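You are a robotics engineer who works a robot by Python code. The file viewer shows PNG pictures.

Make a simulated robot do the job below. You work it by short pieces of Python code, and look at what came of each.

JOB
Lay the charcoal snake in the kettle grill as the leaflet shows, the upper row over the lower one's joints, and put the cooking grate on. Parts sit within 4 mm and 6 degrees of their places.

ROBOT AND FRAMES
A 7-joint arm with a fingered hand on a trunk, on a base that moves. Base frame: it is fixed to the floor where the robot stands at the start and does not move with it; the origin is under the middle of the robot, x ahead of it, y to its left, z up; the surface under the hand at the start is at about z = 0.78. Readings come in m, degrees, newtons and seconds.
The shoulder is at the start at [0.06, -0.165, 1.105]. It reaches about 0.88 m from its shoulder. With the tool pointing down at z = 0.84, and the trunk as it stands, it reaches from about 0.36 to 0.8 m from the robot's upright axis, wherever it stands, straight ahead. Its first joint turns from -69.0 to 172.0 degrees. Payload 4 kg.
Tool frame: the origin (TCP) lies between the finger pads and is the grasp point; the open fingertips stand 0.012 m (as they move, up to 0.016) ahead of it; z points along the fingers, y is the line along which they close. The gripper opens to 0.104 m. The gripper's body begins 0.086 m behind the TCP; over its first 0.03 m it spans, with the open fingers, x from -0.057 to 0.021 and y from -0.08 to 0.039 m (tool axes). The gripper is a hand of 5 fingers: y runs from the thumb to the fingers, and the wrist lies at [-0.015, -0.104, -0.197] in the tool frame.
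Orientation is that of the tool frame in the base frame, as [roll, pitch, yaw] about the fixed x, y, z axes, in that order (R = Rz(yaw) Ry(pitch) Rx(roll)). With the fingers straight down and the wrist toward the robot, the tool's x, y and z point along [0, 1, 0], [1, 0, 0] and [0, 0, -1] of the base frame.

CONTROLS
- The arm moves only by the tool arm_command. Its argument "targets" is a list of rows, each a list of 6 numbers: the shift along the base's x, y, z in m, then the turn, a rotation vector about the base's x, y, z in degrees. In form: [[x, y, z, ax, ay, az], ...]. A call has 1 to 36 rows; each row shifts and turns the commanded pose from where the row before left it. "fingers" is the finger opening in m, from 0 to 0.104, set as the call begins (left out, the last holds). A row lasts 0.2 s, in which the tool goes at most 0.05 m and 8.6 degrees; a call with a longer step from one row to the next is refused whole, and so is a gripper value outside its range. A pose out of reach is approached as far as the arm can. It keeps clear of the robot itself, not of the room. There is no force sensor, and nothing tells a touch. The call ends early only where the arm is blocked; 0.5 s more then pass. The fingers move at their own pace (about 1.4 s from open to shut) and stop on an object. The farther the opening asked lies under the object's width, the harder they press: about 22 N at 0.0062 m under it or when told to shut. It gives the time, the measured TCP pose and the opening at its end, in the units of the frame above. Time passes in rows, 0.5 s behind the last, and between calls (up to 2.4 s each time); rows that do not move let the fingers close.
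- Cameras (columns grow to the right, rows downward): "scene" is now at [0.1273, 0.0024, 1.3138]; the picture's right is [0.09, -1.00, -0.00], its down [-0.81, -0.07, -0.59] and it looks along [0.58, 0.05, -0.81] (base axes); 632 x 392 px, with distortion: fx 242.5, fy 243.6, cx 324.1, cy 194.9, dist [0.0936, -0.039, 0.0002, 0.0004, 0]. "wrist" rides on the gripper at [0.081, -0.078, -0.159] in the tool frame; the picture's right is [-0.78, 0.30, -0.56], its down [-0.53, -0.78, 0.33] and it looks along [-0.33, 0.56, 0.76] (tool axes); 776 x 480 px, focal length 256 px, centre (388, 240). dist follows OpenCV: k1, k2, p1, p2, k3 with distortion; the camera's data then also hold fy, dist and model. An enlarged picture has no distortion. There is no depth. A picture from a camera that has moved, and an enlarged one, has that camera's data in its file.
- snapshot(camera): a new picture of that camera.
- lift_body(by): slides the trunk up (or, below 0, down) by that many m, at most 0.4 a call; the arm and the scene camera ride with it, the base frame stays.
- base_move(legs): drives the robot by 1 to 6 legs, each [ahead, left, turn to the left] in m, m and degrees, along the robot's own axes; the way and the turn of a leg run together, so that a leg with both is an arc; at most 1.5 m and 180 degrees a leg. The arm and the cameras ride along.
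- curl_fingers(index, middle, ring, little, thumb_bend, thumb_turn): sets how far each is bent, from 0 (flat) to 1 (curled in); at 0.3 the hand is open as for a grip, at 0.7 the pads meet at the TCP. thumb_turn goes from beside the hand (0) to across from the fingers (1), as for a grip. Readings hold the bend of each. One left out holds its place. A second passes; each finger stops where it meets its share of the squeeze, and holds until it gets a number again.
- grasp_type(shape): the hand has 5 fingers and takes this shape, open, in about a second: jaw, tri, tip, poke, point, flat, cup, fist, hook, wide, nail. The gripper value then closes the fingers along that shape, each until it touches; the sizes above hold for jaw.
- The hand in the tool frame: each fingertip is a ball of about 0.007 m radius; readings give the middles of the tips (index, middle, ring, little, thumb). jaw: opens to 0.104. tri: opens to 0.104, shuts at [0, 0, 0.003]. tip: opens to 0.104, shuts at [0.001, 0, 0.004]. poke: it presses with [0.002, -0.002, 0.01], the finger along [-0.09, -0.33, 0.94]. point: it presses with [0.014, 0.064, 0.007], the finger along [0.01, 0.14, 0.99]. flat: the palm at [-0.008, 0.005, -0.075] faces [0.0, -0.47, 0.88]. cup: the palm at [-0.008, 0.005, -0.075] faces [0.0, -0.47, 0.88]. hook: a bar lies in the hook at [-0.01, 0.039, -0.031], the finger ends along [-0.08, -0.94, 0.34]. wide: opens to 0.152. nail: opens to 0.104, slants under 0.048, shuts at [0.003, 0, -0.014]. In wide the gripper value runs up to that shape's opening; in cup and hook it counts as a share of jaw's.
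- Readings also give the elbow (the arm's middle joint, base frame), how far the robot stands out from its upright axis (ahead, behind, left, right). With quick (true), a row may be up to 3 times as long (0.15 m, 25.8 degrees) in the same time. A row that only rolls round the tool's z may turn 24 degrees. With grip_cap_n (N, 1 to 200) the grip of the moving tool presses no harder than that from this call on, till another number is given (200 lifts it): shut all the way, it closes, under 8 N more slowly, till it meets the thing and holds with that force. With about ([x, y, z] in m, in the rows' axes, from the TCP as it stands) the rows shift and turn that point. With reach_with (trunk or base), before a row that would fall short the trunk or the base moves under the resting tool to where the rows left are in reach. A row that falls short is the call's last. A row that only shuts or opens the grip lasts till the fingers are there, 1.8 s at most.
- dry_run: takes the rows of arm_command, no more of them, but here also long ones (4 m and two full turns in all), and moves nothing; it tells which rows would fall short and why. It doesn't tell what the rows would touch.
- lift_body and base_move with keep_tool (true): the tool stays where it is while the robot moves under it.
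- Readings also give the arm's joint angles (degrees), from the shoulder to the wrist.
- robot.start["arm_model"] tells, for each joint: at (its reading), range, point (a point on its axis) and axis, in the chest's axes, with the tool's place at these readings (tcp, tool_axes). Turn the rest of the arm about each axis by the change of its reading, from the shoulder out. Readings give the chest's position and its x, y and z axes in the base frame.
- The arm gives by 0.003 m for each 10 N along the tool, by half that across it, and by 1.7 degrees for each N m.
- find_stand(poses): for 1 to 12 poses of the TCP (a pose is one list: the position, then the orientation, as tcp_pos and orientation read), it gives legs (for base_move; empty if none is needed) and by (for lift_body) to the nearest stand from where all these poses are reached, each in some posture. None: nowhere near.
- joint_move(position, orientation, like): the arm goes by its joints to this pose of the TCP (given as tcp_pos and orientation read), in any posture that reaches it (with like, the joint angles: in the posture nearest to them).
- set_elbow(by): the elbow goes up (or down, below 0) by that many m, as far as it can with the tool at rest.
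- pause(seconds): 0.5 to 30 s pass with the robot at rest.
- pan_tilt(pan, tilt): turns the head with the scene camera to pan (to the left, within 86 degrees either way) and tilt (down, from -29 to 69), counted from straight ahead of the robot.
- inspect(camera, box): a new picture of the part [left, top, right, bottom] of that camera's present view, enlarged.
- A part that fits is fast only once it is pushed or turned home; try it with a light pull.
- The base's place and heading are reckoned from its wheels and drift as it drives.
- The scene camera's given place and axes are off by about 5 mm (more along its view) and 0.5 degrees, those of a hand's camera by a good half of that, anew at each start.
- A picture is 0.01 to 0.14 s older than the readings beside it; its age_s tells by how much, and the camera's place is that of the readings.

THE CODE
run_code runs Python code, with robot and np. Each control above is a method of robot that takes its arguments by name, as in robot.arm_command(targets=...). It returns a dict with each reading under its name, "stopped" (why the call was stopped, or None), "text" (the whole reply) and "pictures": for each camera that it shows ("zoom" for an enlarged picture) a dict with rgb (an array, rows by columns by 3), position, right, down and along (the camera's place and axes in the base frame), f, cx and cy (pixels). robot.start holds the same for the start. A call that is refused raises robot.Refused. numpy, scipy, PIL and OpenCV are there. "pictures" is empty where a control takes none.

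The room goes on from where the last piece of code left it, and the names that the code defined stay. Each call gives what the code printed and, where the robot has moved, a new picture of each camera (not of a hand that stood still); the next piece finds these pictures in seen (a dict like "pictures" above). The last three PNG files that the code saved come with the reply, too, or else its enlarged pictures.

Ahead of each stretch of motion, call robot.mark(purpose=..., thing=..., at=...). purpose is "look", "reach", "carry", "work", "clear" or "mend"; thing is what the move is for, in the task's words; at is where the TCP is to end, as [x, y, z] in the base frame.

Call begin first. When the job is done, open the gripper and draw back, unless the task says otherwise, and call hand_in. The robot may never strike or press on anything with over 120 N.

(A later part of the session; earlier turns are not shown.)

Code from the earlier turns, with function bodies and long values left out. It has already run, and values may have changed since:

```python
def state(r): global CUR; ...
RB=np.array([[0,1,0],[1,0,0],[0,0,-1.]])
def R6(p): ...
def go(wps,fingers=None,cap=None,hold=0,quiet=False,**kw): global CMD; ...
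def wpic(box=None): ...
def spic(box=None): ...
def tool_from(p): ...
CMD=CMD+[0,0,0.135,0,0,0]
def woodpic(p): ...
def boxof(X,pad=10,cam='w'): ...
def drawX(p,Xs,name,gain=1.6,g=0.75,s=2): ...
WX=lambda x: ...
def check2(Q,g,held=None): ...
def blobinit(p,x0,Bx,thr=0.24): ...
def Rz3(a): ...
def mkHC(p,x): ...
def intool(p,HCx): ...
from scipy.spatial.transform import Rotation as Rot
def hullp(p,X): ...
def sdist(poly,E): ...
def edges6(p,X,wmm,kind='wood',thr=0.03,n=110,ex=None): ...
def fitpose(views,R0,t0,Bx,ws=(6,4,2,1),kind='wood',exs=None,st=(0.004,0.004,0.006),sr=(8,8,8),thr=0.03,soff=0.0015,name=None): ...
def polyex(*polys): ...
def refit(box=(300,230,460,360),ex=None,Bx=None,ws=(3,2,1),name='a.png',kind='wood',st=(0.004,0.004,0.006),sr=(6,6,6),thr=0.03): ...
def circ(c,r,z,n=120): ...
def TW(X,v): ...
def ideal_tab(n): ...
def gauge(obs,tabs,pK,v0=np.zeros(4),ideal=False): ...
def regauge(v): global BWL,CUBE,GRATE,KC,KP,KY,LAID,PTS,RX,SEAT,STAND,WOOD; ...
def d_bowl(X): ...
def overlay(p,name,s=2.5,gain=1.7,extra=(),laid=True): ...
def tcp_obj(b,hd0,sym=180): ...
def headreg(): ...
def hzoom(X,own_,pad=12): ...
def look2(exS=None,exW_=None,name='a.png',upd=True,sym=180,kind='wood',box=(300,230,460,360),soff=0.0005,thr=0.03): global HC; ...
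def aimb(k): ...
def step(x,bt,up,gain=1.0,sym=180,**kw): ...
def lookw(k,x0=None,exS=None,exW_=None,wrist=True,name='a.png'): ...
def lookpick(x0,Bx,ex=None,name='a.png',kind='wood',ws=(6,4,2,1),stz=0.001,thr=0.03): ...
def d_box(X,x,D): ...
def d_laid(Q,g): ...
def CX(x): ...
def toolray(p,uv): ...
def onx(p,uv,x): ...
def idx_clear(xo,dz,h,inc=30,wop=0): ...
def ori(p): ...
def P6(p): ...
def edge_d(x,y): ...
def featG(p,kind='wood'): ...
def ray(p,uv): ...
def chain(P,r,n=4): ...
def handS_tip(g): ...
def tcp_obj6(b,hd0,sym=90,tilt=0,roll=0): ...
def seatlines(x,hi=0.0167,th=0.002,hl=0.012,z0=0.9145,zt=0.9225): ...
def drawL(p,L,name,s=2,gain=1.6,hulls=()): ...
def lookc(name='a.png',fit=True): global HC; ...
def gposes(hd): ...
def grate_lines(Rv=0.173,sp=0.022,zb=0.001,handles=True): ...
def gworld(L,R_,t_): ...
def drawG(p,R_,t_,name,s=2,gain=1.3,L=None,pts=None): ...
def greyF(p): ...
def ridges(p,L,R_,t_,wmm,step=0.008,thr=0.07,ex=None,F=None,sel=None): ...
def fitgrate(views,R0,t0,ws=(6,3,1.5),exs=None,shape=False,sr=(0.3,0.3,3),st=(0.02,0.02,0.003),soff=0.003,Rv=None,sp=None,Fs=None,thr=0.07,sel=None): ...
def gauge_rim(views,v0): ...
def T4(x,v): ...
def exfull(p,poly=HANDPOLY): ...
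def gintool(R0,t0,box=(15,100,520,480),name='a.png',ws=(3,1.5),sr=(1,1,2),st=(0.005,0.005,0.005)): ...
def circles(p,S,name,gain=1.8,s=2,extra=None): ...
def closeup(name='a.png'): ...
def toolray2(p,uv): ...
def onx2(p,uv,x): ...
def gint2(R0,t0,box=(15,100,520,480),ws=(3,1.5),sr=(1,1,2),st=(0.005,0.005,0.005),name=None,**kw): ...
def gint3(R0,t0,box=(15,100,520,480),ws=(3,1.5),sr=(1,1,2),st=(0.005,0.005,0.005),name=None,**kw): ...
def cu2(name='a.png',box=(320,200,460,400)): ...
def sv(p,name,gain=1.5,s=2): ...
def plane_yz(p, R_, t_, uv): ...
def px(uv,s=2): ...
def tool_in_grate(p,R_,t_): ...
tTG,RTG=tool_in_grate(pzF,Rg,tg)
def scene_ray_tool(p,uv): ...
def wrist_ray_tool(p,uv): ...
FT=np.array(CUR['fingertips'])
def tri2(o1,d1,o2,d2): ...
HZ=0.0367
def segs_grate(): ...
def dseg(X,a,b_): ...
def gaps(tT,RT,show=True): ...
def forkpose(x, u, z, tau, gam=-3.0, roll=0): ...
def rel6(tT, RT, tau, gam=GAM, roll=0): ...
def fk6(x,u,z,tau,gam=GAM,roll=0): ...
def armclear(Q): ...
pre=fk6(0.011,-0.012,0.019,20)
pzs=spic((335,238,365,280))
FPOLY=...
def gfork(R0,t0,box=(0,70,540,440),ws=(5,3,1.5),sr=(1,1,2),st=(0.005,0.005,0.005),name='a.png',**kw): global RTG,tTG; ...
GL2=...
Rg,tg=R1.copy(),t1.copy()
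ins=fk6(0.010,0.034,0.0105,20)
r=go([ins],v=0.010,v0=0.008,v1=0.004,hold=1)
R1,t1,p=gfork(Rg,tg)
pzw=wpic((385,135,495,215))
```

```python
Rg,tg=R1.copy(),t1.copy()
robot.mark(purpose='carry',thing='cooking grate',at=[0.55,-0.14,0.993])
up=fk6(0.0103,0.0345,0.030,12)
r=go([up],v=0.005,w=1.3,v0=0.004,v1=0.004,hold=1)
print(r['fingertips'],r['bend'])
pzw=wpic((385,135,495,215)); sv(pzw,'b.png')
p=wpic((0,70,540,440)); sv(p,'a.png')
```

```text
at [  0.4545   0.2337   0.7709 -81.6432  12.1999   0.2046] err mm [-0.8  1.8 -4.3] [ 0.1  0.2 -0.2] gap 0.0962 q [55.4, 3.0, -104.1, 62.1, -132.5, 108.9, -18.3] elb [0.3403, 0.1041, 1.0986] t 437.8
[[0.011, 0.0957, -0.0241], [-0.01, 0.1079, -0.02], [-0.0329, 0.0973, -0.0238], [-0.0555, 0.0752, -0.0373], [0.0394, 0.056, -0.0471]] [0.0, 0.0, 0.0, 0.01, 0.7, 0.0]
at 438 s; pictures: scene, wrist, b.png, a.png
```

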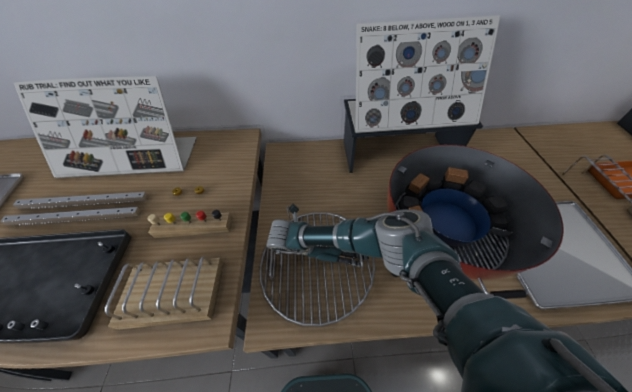

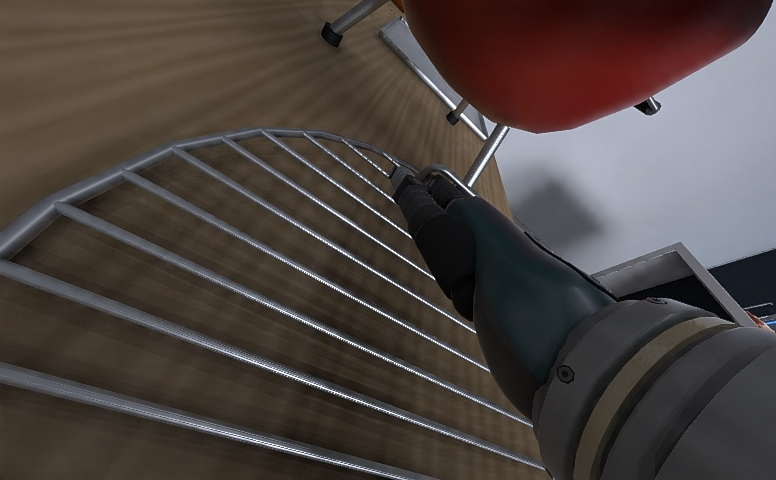

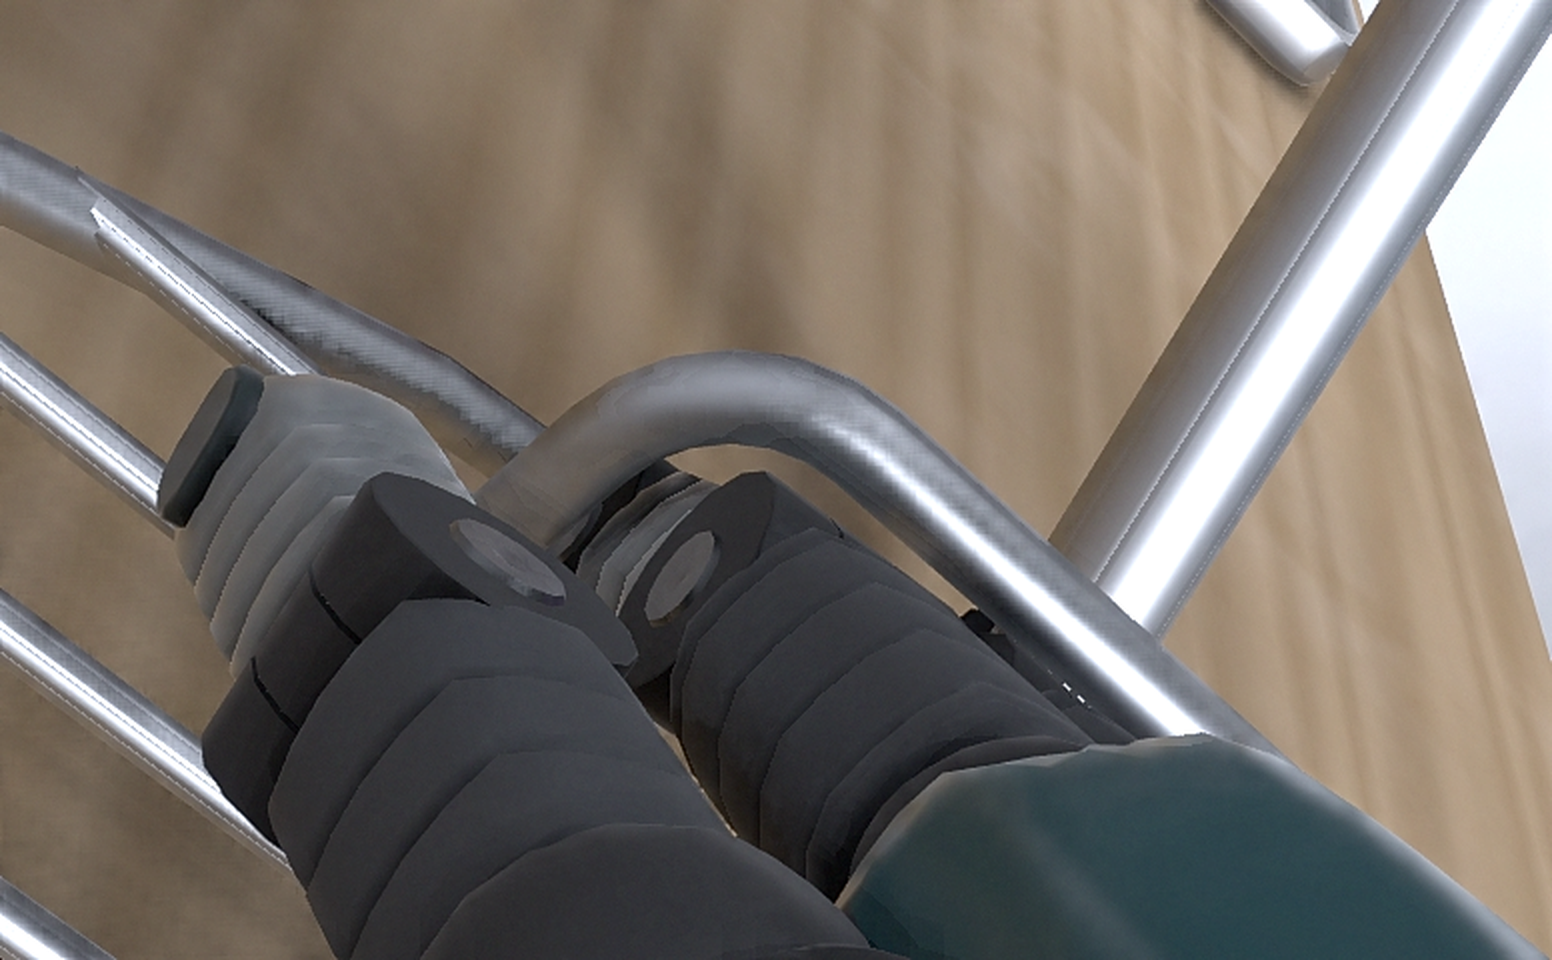

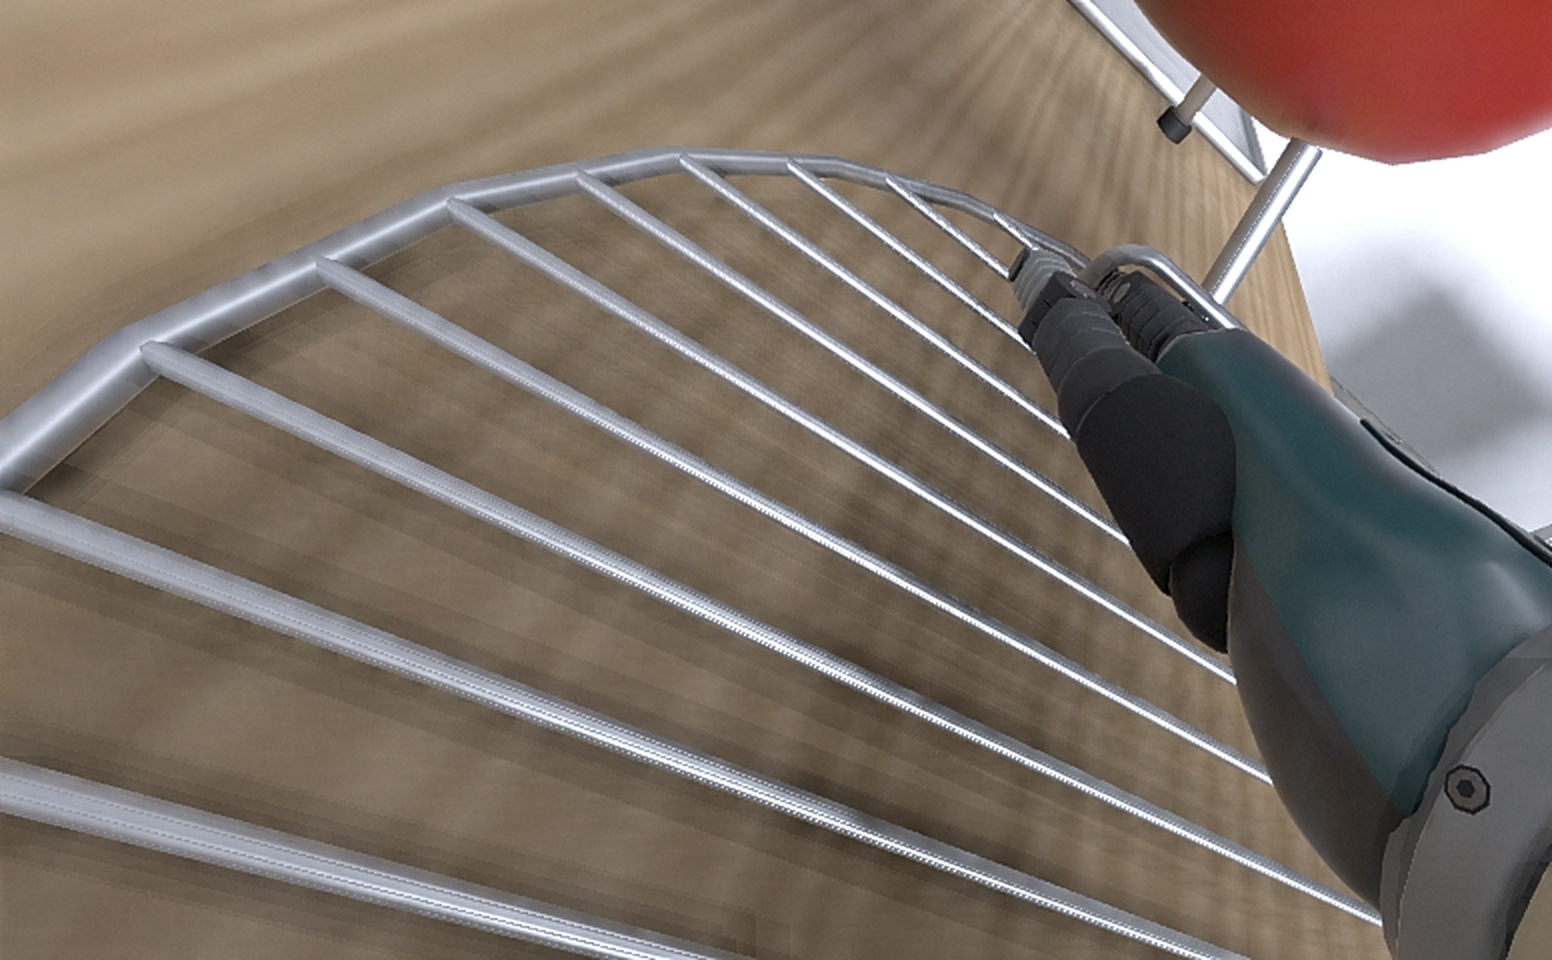

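```python
def pivotpose(R_,t_,al,piv):
    Rl=Rot.from_rotvec(np.radians([al,0,0])).as_matrix(); return R_@Rl, t_+R_@(piv-Rl@piv)
R0_,t0_=pivotpose(Rg,tg,-3.5,np.r_[0,0.173,0])
R1,t1,p=gfork(R0_,t0_,ws=(7,5,3,1.5),sr=(3,2,2)); gaps(tTG,RTG)
def ringz(R_,t_): 
    return np.round(((np.array([[0,0.173,0],[0,-0.173,0],[0.173,0,0],[-0.173,0,0]])@R_.T+t_)[:,2]-0.7802)*1e3,1)
print('ring heights left,right,far,near',ringz(R1,t1))
pzs=spic((245,205,395,335)); sv(pzs,'b.png')
```

```text
grate fit [ 1.84 -5.58  3.59 -0.73 -0.72 -0.05  0.   -0.  ] n [172] med [0.04]
gam -1.38 tau 7.69 roll -0.71 tips x,u,z [[31.6, 17.0, 6.5], [10.2, 29.1, 4.3], [-12.3, 17.5, 7.0], [-34.2, -6.8, 17.7], [61.3, -24.7, 23.6]]
grate centre [0.4205 0.2875 0.7938] normal tilt (deg, x y) [-1.53  4.4 ] yaw 9.74
{'i-b7': np.float64(-1.0), 'i-top': np.float64(4.2), 'i-post': np.float64(2.0), 'm-ring': np.float64(2.4), 'm-b7': np.float64(-3.2), 'm-top': np.float64(1.5), 'r-b7': np.float64(-1.4), 'r-top': np.float64(3.4), 'l-post': np.float64(4.0)}
ring heights left,right,far,near [-0.3 27.5 15.9 11.3]
at 438 s; pictures: a.png, b.png
```

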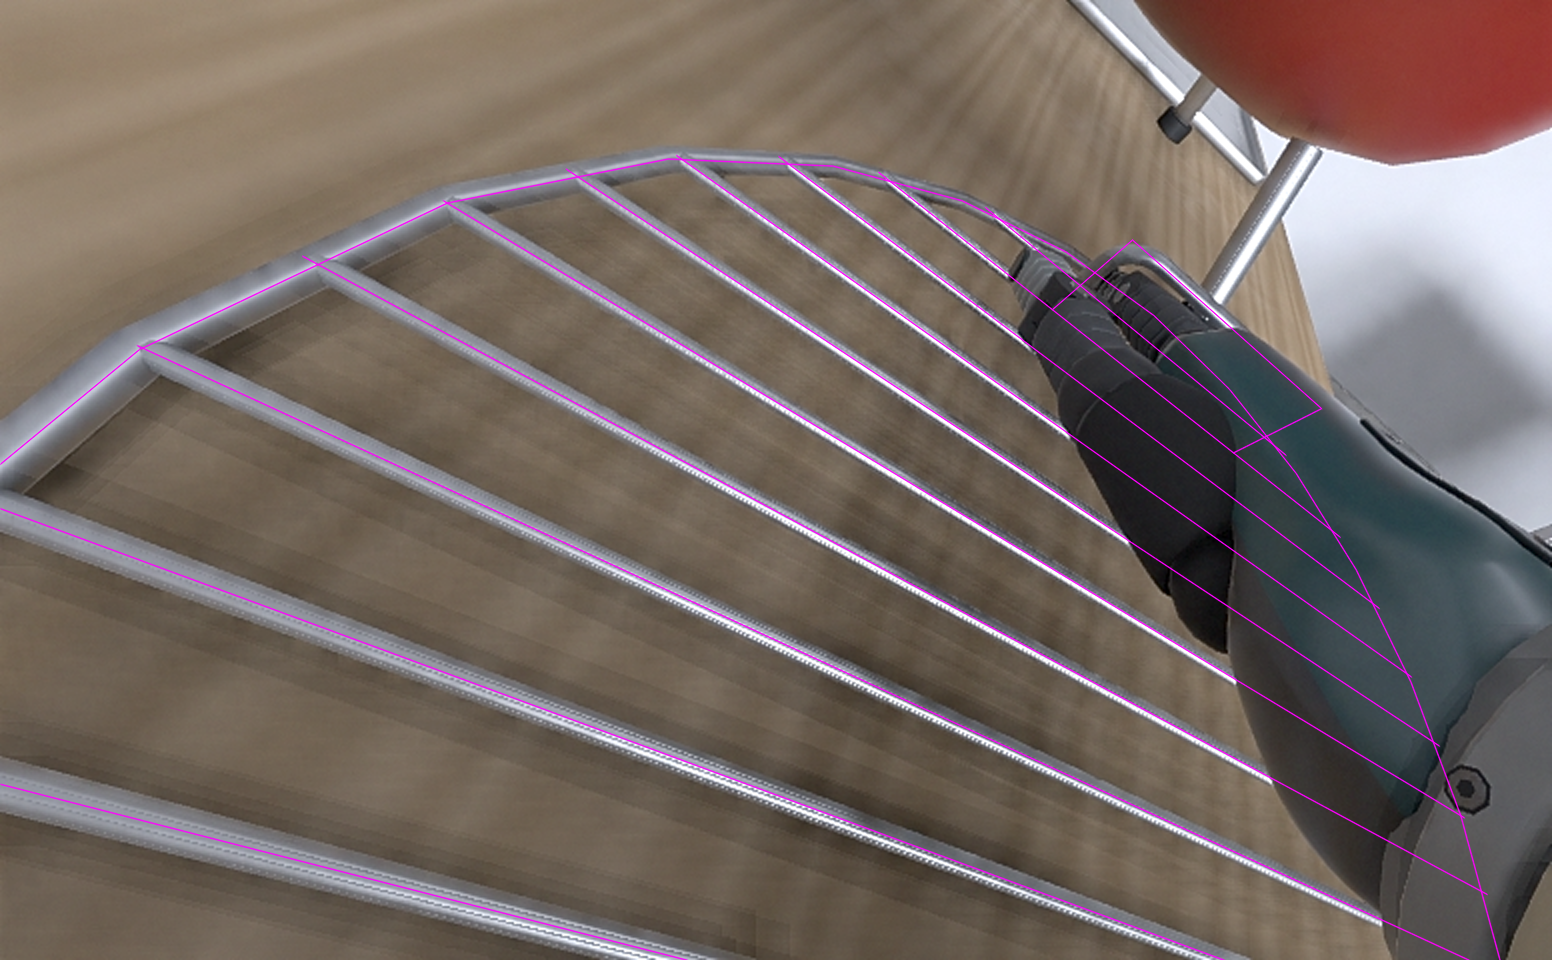

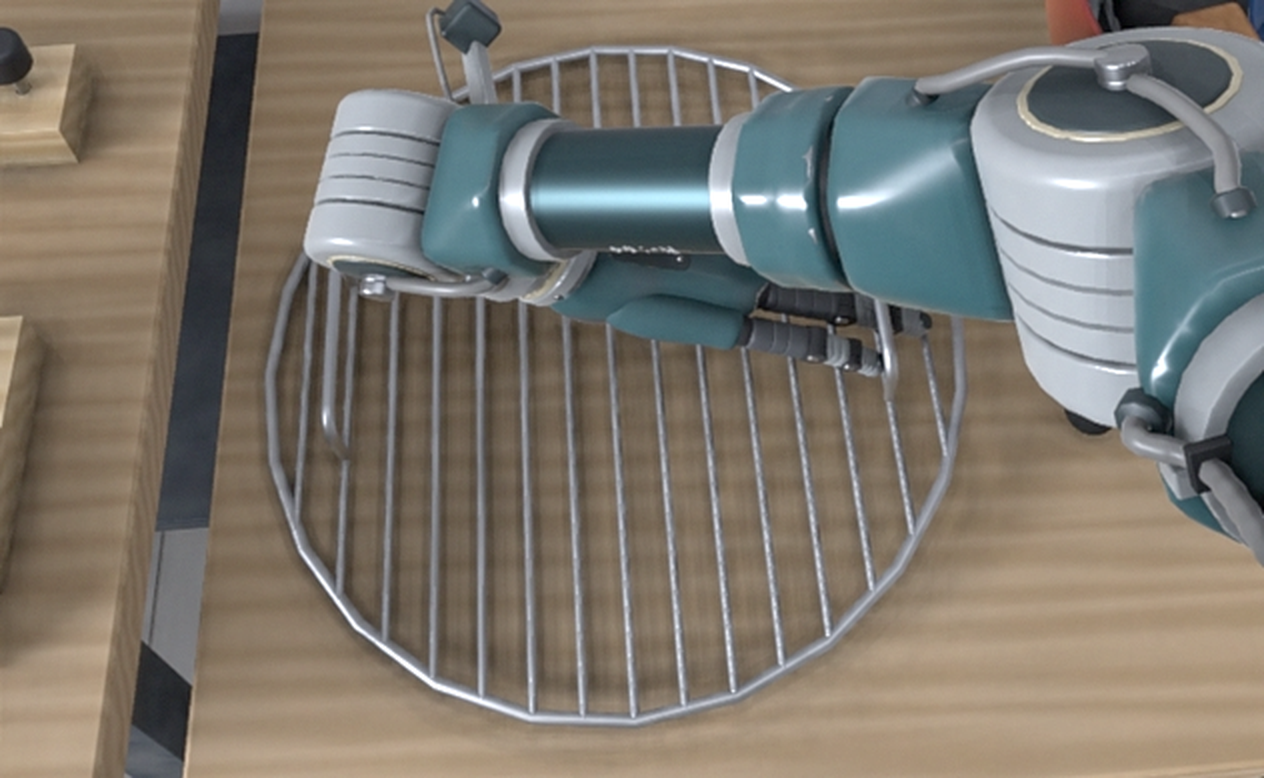

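```python
def about_tip(cmd,dtau,dxyz=(0,0,0),droll=0,dyaw=0):
    t=cmd.copy(); t[4]+=dtau; t[5]+=droll; t[3]+=dyaw; t[:3]+=R6(cmd)@FT[1]-R6(t)@FT[1]+np.array(dxyz); return t
t=about_tip(CMD,-6.0,(0,0.004,0.002))
r=go([t],v=0.005,w=1.3,v0=0.004,v1=0.004,hold=1)
print(r['fingertips'],r['bend'])
def predict():
    to,Rt=tool_from(wpic()); to=to+Rt@(0.0027*np.r_[-0.42,0.40,0.815]); R_=Rt@RTG.T; return R_,to-R_@tTG
R0_,t0_=predict(); R0_,t0_=pivotpose(R0_,t0_,-1.5,np.r_[0,-0.132,0.03])
R1,t1,p=gfork(R0_,t0_,ws=(7,5,3,1.5),sr=(3,2,2)); gaps(tTG,RTG); print('ring heights left,right,far,near',ringz(R1,t1))
pzw=wpic((385,135,495,215)); sv(pzw,'b.png')
pzs=spic((245,205,395,335)); sv(pzs,'c.png')
```

```text
at [  0.4533   0.2415   0.7824 -81.7859   6.9995   0.7053] err mm [-1.5  1.9 -5.6] [-0.   1.   0.3] gap 0.0003 q [56.7, 6.6, -101.8, 69.0, -131.5, 107.6, -16.8] elb [0.3505, 0.0813, 1.1086] t 439.6
[[0.012, 0.0954, -0.0231], [-0.0101, 0.1099, -0.0242], [-0.0328, 0.0968, -0.0228], [-0.0555, 0.0752, -0.0373], [0.0394, 0.056, -0.0471]] [0.0, 0.0, 0.0, 0.01, 0.7, 0.0]
grate fit [ 2.92 -1.82  4.23  1.03 -1.25 -0.69  0.   -0.  ] n [171] med [0.04]
gam -0.46 tau 6.96 roll -2.10 tips x,u,z [[32.2, 13.7, 2.1], [10.1, 27.7, 5.7], [-12.6, 14.6, 3.6], [-34.5, -8.9, 16.2], [60.8, -27.9, 20.1]]
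grate centre [0.4235 0.2899 0.8112] normal tilt (deg, x y) [-2.78 -0.5 ] yaw 8.99
{'i-b7': np.float64(-0.3), 'i-b6': np.float64(1.7), 'i-post': np.float64(2.4), 'm-ring': np.float64(4.7), 'm-b7': np.float64(-7.1), 'm-b6': np.float64(5.0), 'm-top': np.float64(5.1), 'r-b7': np.float64(-1.2), 'r-b6': np.float64(3.7), 'l-post': np.float64(4.9)}
ring heights left,right,far,near [31.2 30.9 39.6 22.5]
at 440 s; pictures: scene, wrist, a.png, b.png, c.png
```

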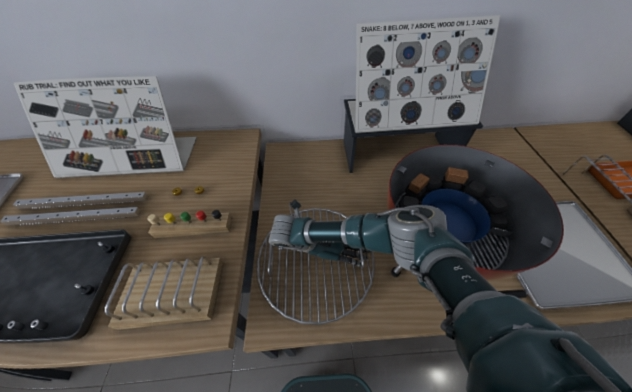

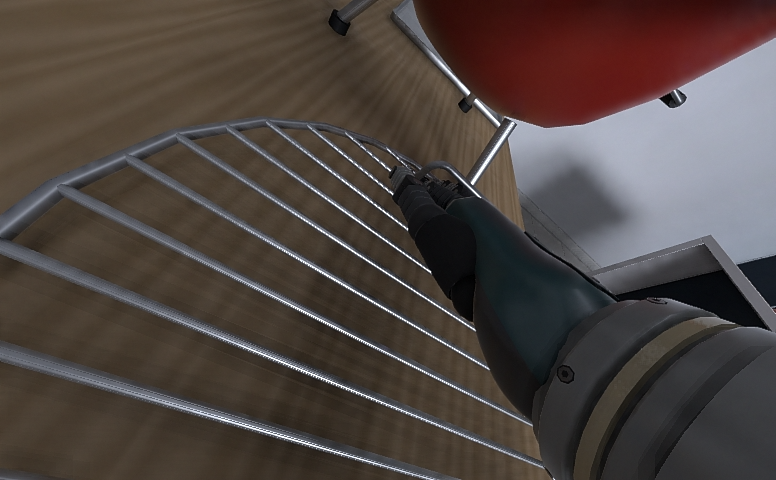

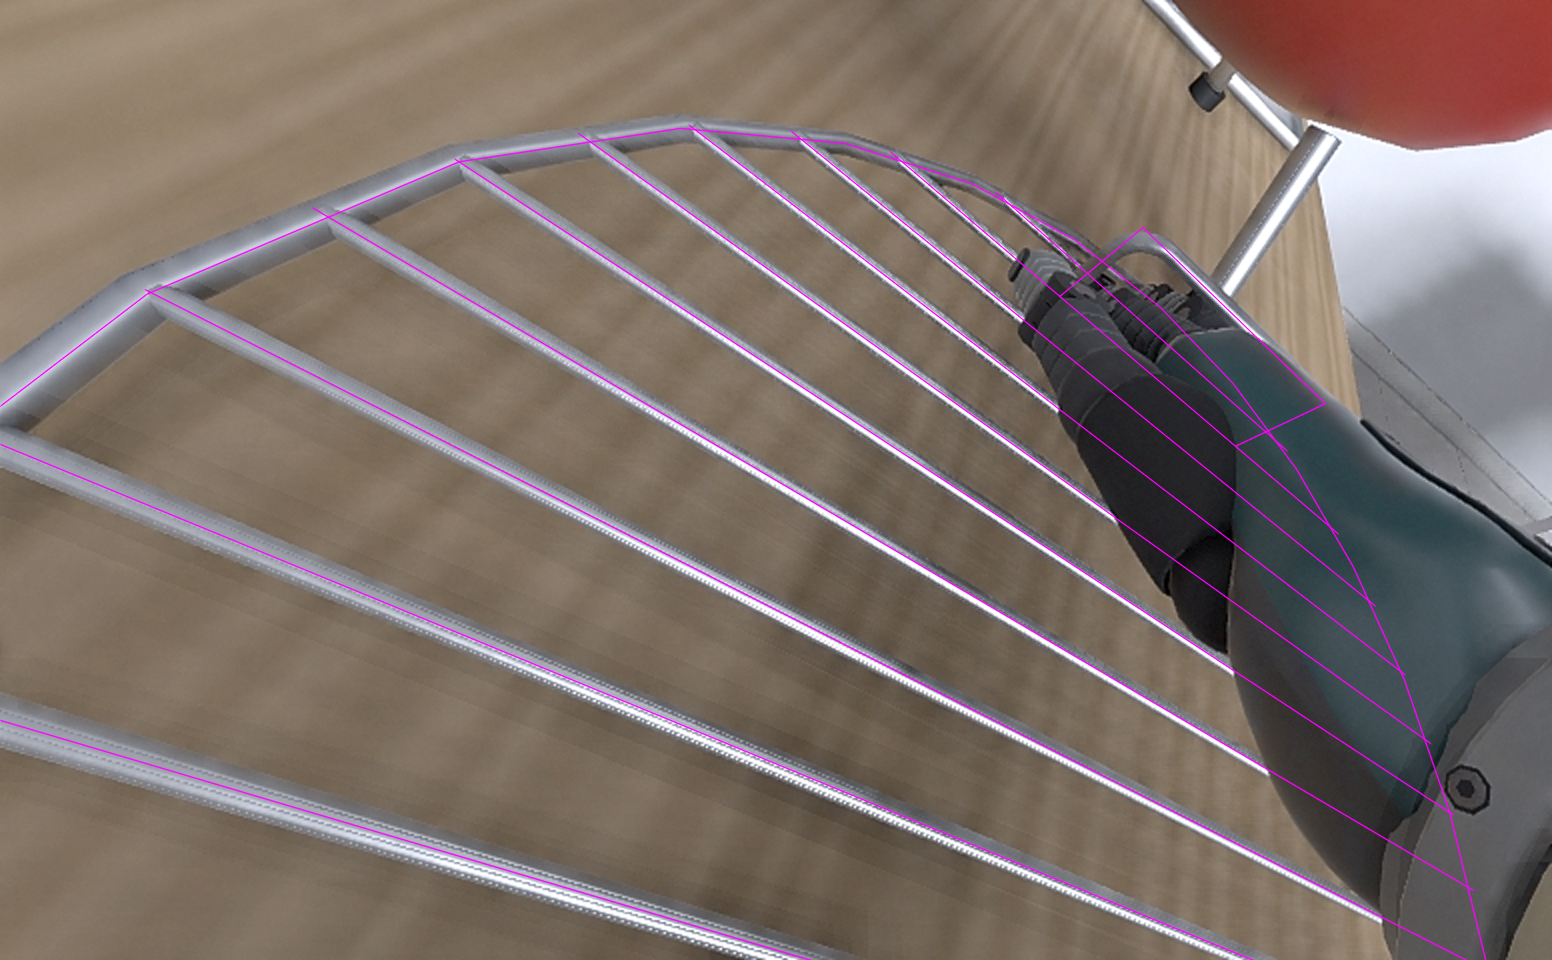

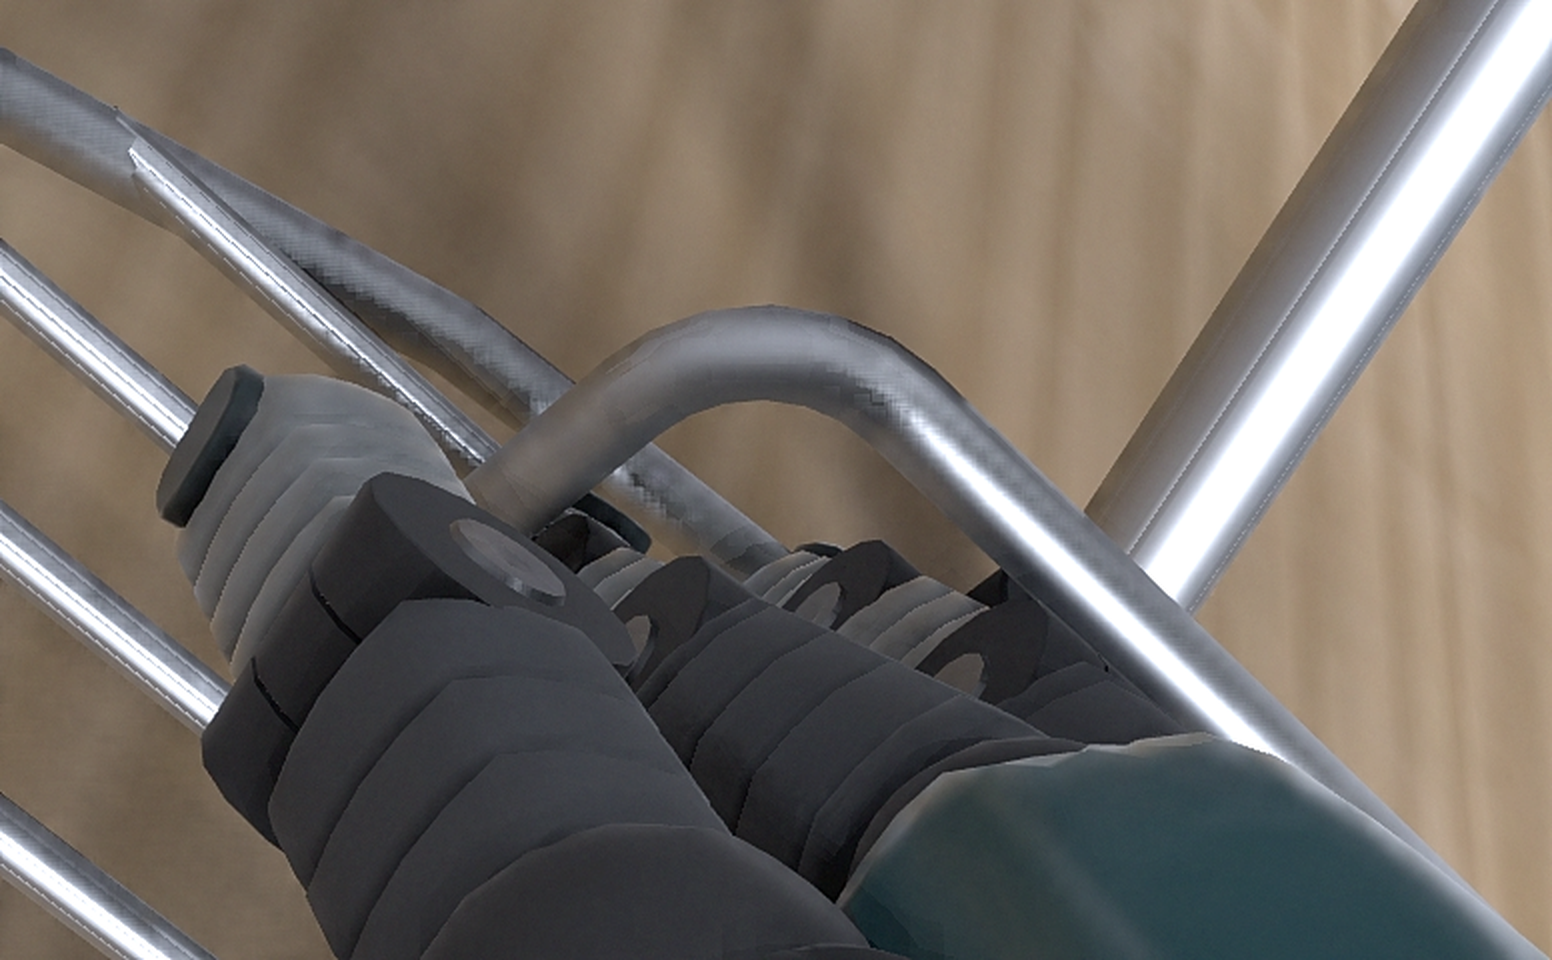

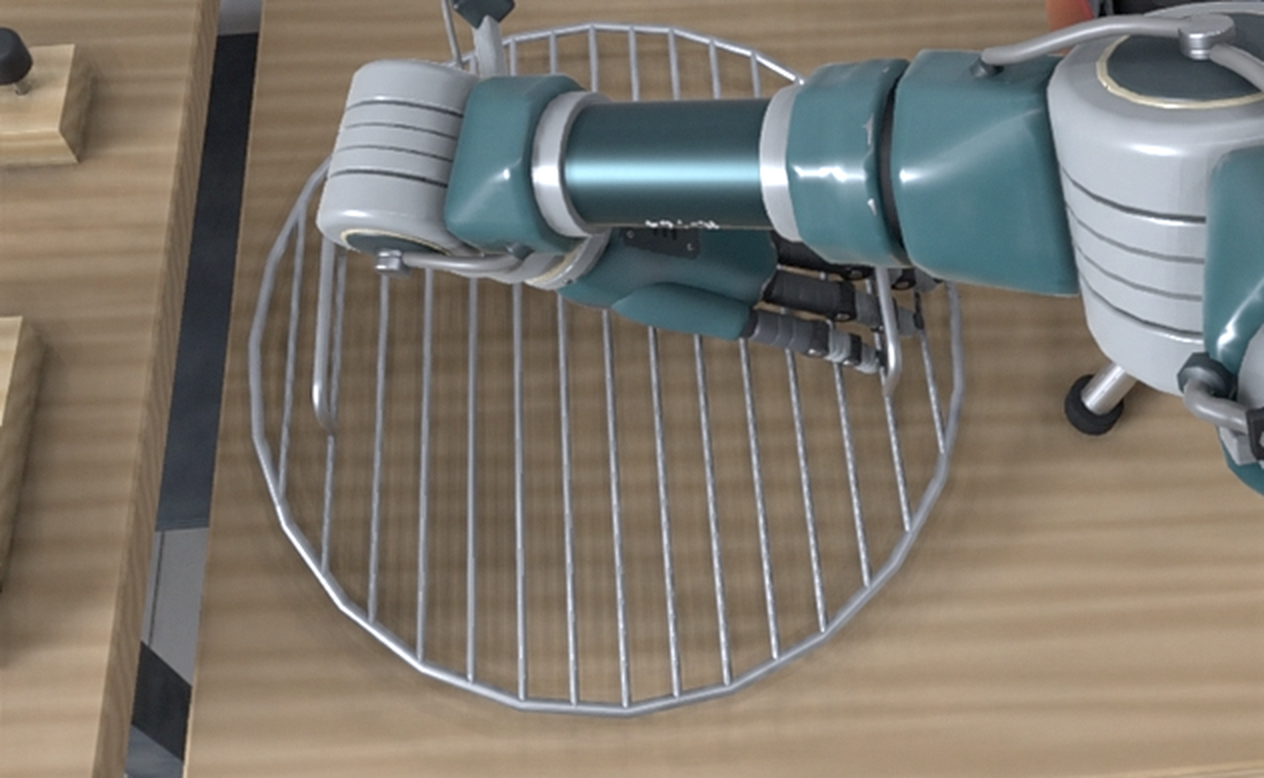

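```python
for k in range(3):
    state(robot.pause(seconds=0.5 if k==0 else 1.5)); print(CUR['clock'],CUR['fingertips'][:3])
    R1,t1,p=gfork(*predict(),ws=(3,1.5),sr=(2,2,2),name='a.png' if k==2 else None); print('ring heights left,right,far,near',ringz(R1,t1),'tTG',np.round(tTG*1e3,2))
pzw=wpic((385,135,495,215)); sv(pzw,'b.png')
```

```text
440.7 [[0.0122, 0.0978, -0.028], [-0.0109, 0.1086, -0.0222], [-0.0319, 0.0959, -0.0229]]
grate fit [-4.34  1.13 -0.83  1.23 -3.55 -2.75 -0.    0.  ] n [152] med [0.03]
gam 2.79 tau 7.41 roll -5.87 tips x,u,z [[44.4, 15.2, 6.6], [21.4, 27.5, 4.6], [-0.1, 15.5, 5.8], [-23.2, -6.0, 19.7], [71.2, -29.7, 17.3]]
grate centre [0.4191 0.2909 0.8102] normal tilt (deg, x y) [-6.3  -1.46] yaw 6.19
ring heights left,right,far,near [32.3 27.6 49.3 10.6] tTG [ 24.81 -54.48 -32.38]
442.9 [[0.011, 0.0954, -0.0241], [-0.0104, 0.1063, -0.0199], [-0.0322, 0.098, -0.0246]]
grate fit [ 8.96  2.2   2.72  1.36  0.86  0.42  0.   -0.  ] n [161] med [0.04]
gam 2.46 tau 8.94 roll -5.22 tips x,u,z [[32.6, 14.8, 5.2], [11.4, 26.8, 4.7], [-10.2, 18.5, 9.9], [-33.3, -5.3, 21.0], [61.2, -28.5, 19.1]]
grate centre [0.428  0.2932 0.8129] normal tilt (deg, x y) [-5.43 -2.86] yaw 6.47
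ring heights left,right,far,near [39.4 26.  50.  15.4] tTG [ 15.59 -56.77 -32.37]
444.9 [[0.0123, 0.0978, -0.0249], [-0.0103, 0.1076, -0.0206], [-0.0322, 0.098, -0.0246]]
grate fit [ 2.93  0.2  -0.63 -0.3  -0.47 -0.35  0.   -0.  ] n [181] med [0.04]
gam 2.83 tau 8.53 roll -5.66 tips x,u,z [[32.0, 16.7, 5.9], [9.7, 27.8, 5.3], [-12.2, 18.5, 10.0], [-35.4, -5.2, 21.3], [59.0, -28.9, 18.9]]
grate centre [0.4309 0.2934 0.8123] normal tilt (deg, x y) [-5.9  -2.53] yaw 6.14
ring heights left,right,far,near [37.7 26.4 50.6 13.5] tTG [ 12.78 -56.33 -31.93]
at 445 s; pictures: scene, wrist, a.png, b.png
```

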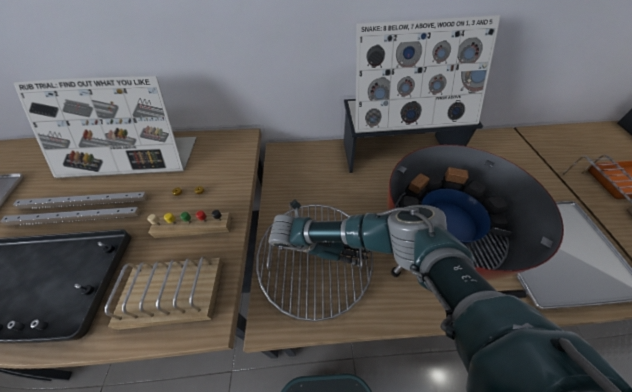

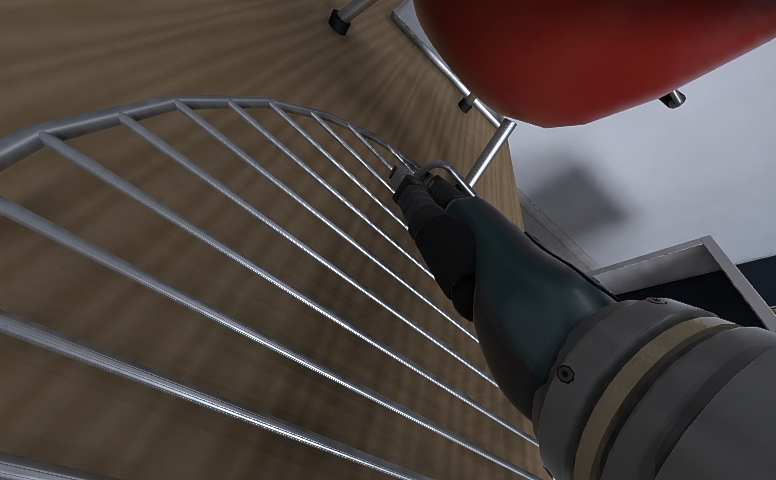

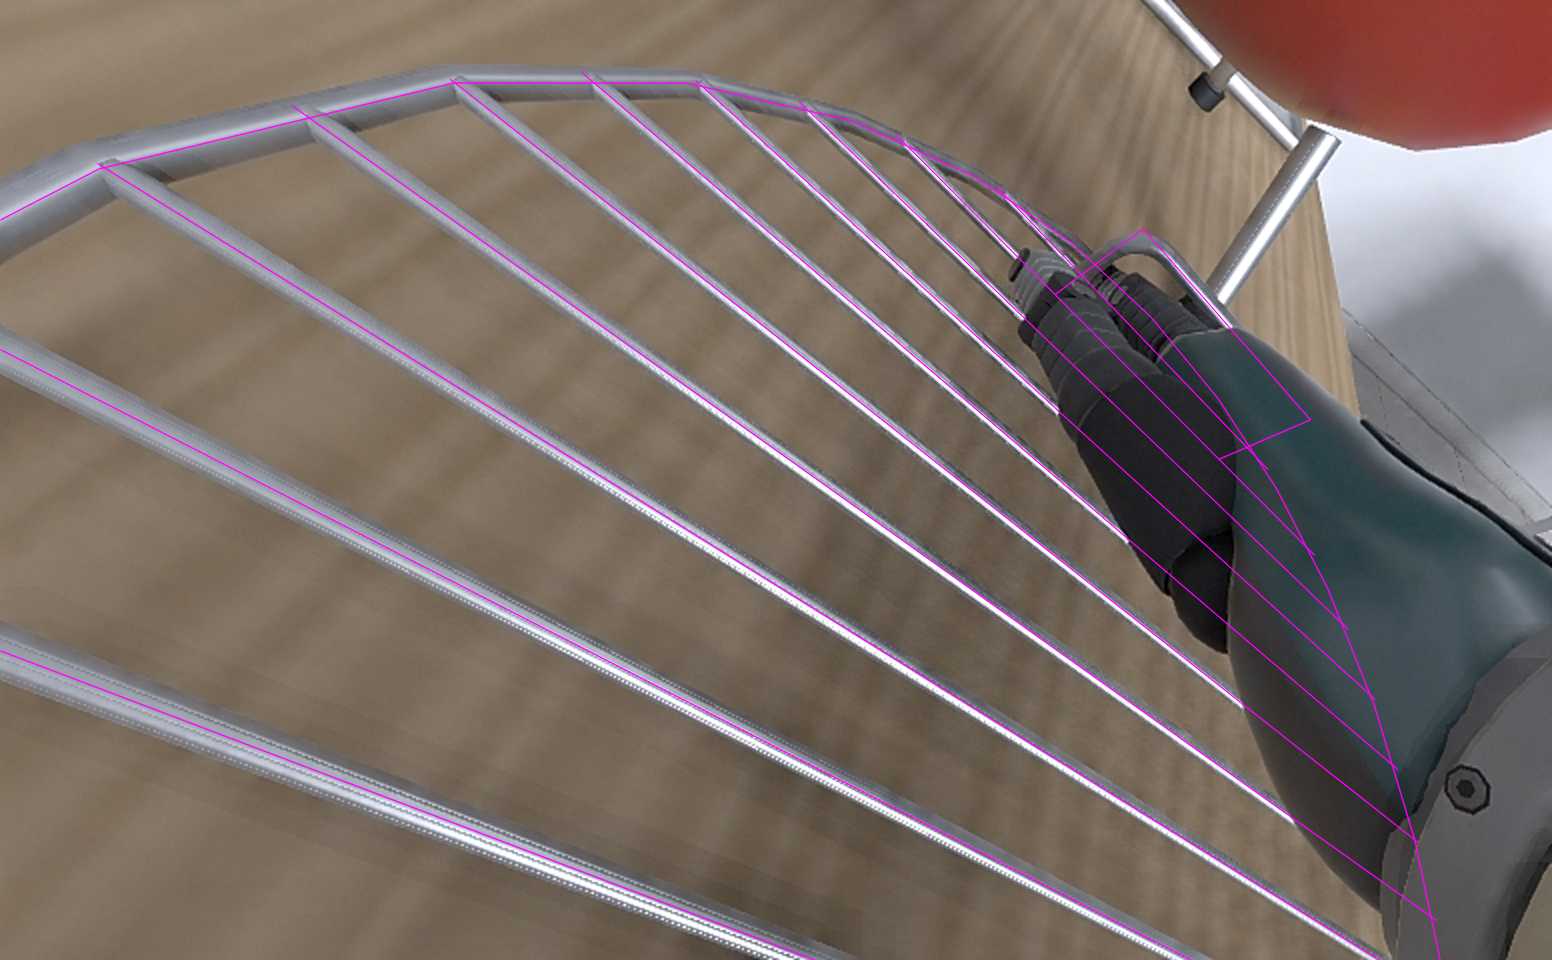

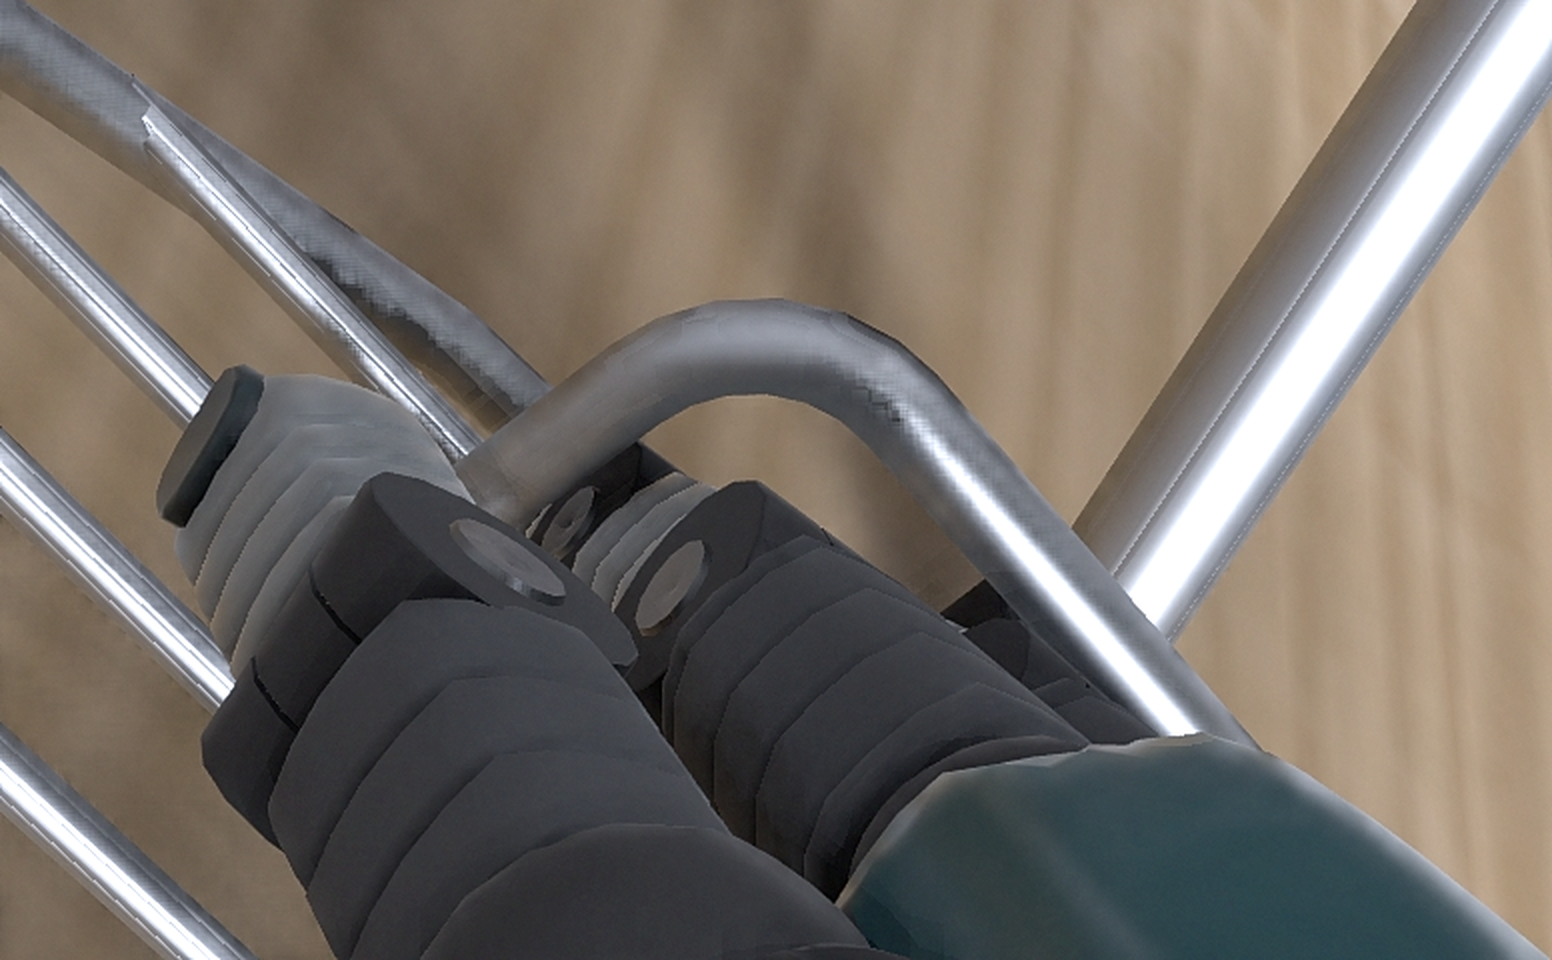

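```python
def gf2(name=None):
    global tTG,RTG
    p=wpic((0,70,540,440)); R_,t_=predict(); ex=exfull(p,FPOLY)
    import io,contextlib
    with contextlib.redirect_stdout(io.StringIO()):
        for ws in ((5,3),(3,1.5),(1.5,)): R_,t_,v=fitgrate([p],R_,t_,ws=ws,exs=[ex],sr=(3,3,3),st=(0.01,0.01,0.01))
    tTG,RTG=tool_in_grate(p,R_,t_); e=Rot.from_matrix(RTG@RB.T).as_euler('xyz',degrees=True)
    m=((FT[1]@RTG.T+tTG)*[1,-1,1]-[0,0.132,0])*1e3
    top=RTG.T@(np.r_[m[0]*1e-3,-0.132,HZ]-tTG)-FT[1]; b7=RTG.T@(np.r_[m[0]*1e-3,-0.154,0.001]-tTG)-FT[1]
    fa=np.r_[0,np.cos(np.radians(41.7)),np.sin(np.radians(41.7))]; fn=np.r_[0,fa[2],-fa[1]]
    print('t %.1f gam %.2f tau %.2f roll %.2f mid x %.1f | top along %.1f dors %.1f | b7 along %.1f dors %.1f |'%(CUR['clock'],e[2]+90,-e[1],e[0],m[0],top@fa*1e3,top@fn*1e3,b7@fa*1e3,b7@fn*1e3),'tips',[[round((np.array(f)-FT[i])@d*1e3,1) for d in (fa,fn)] for i,f in enumerate(CUR['fingertips'][:3])])
    if name: drawG(p,R_,t_,name,L=GL2)
    return R_,t_,p
for k in range(5):
    state(robot.pause(seconds=0.5)); R1,t1,p=gf2()
print(np.round(t1,4),np.round(np.degrees(R1[:2,2]),2),ringz(R1,t1),CUR['tcp_pos'])
pzs=spic((330,232,380,282)); sv(pzs,'a.png')
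```

```text
t 445.4 gam 2.03 tau 8.94 roll -5.19 mid x 9.4 | top along -40.7 dors 12.3 | b7 along -2.9 dors -5.7 | tips [[np.float64(-0.5), np.float64(3.6)], [np.float64(-0.7), np.float64(-0.7)], [np.float64(-0.5), np.float64(0.5)]]
t 446.1 gam 2.11 tau 9.06 roll -4.90 mid x 9.8 | top along -40.6 dors 12.3 | b7 along -2.9 dors -5.9 | tips [[np.float64(-0.8), np.float64(0.8)], [np.float64(0.1), np.float64(-0.6)], [np.float64(-0.5), np.float64(0.5)]]
t 446.8 gam 2.30 tau 9.96 roll -5.00 mid x 9.6 | top along -40.6 dors 13.2 | b7 along -3.2 dors -5.6 | tips [[np.float64(-0.8), np.float64(0.8)], [np.float64(-1.2), np.float64(0.1)], [np.float64(-0.5), np.float64(0.5)]]
t 447.6 gam 1.85 tau 9.89 roll -4.83 mid x 9.3 | top along -40.6 dors 13.0 | b7 along -3.2 dors -5.7 | tips [[np.float64(-0.8), np.float64(0.8)], [np.float64(-0.8), np.float64(0.0)], [np.float64(-0.5), np.float64(0.5)]]
t 448.2 gam 2.81 tau 9.23 roll -5.18 mid x 9.9 | top along -40.7 dors 12.9 | b7 along -3.0 dors -5.3 | tips [[np.float64(1.6), np.float64(0.5)], [np.float64(-0.9), np.float64(-0.2)], [np.float64(-0.5), np.float64(0.5)]]
[0.4306 0.2935 0.8141] [-5.35 -3.14] [41.6 26.2 51.  16.8] [0.4527, 0.24, 0.7826]
at 449 s; pictures: scene, wrist, a.png
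```

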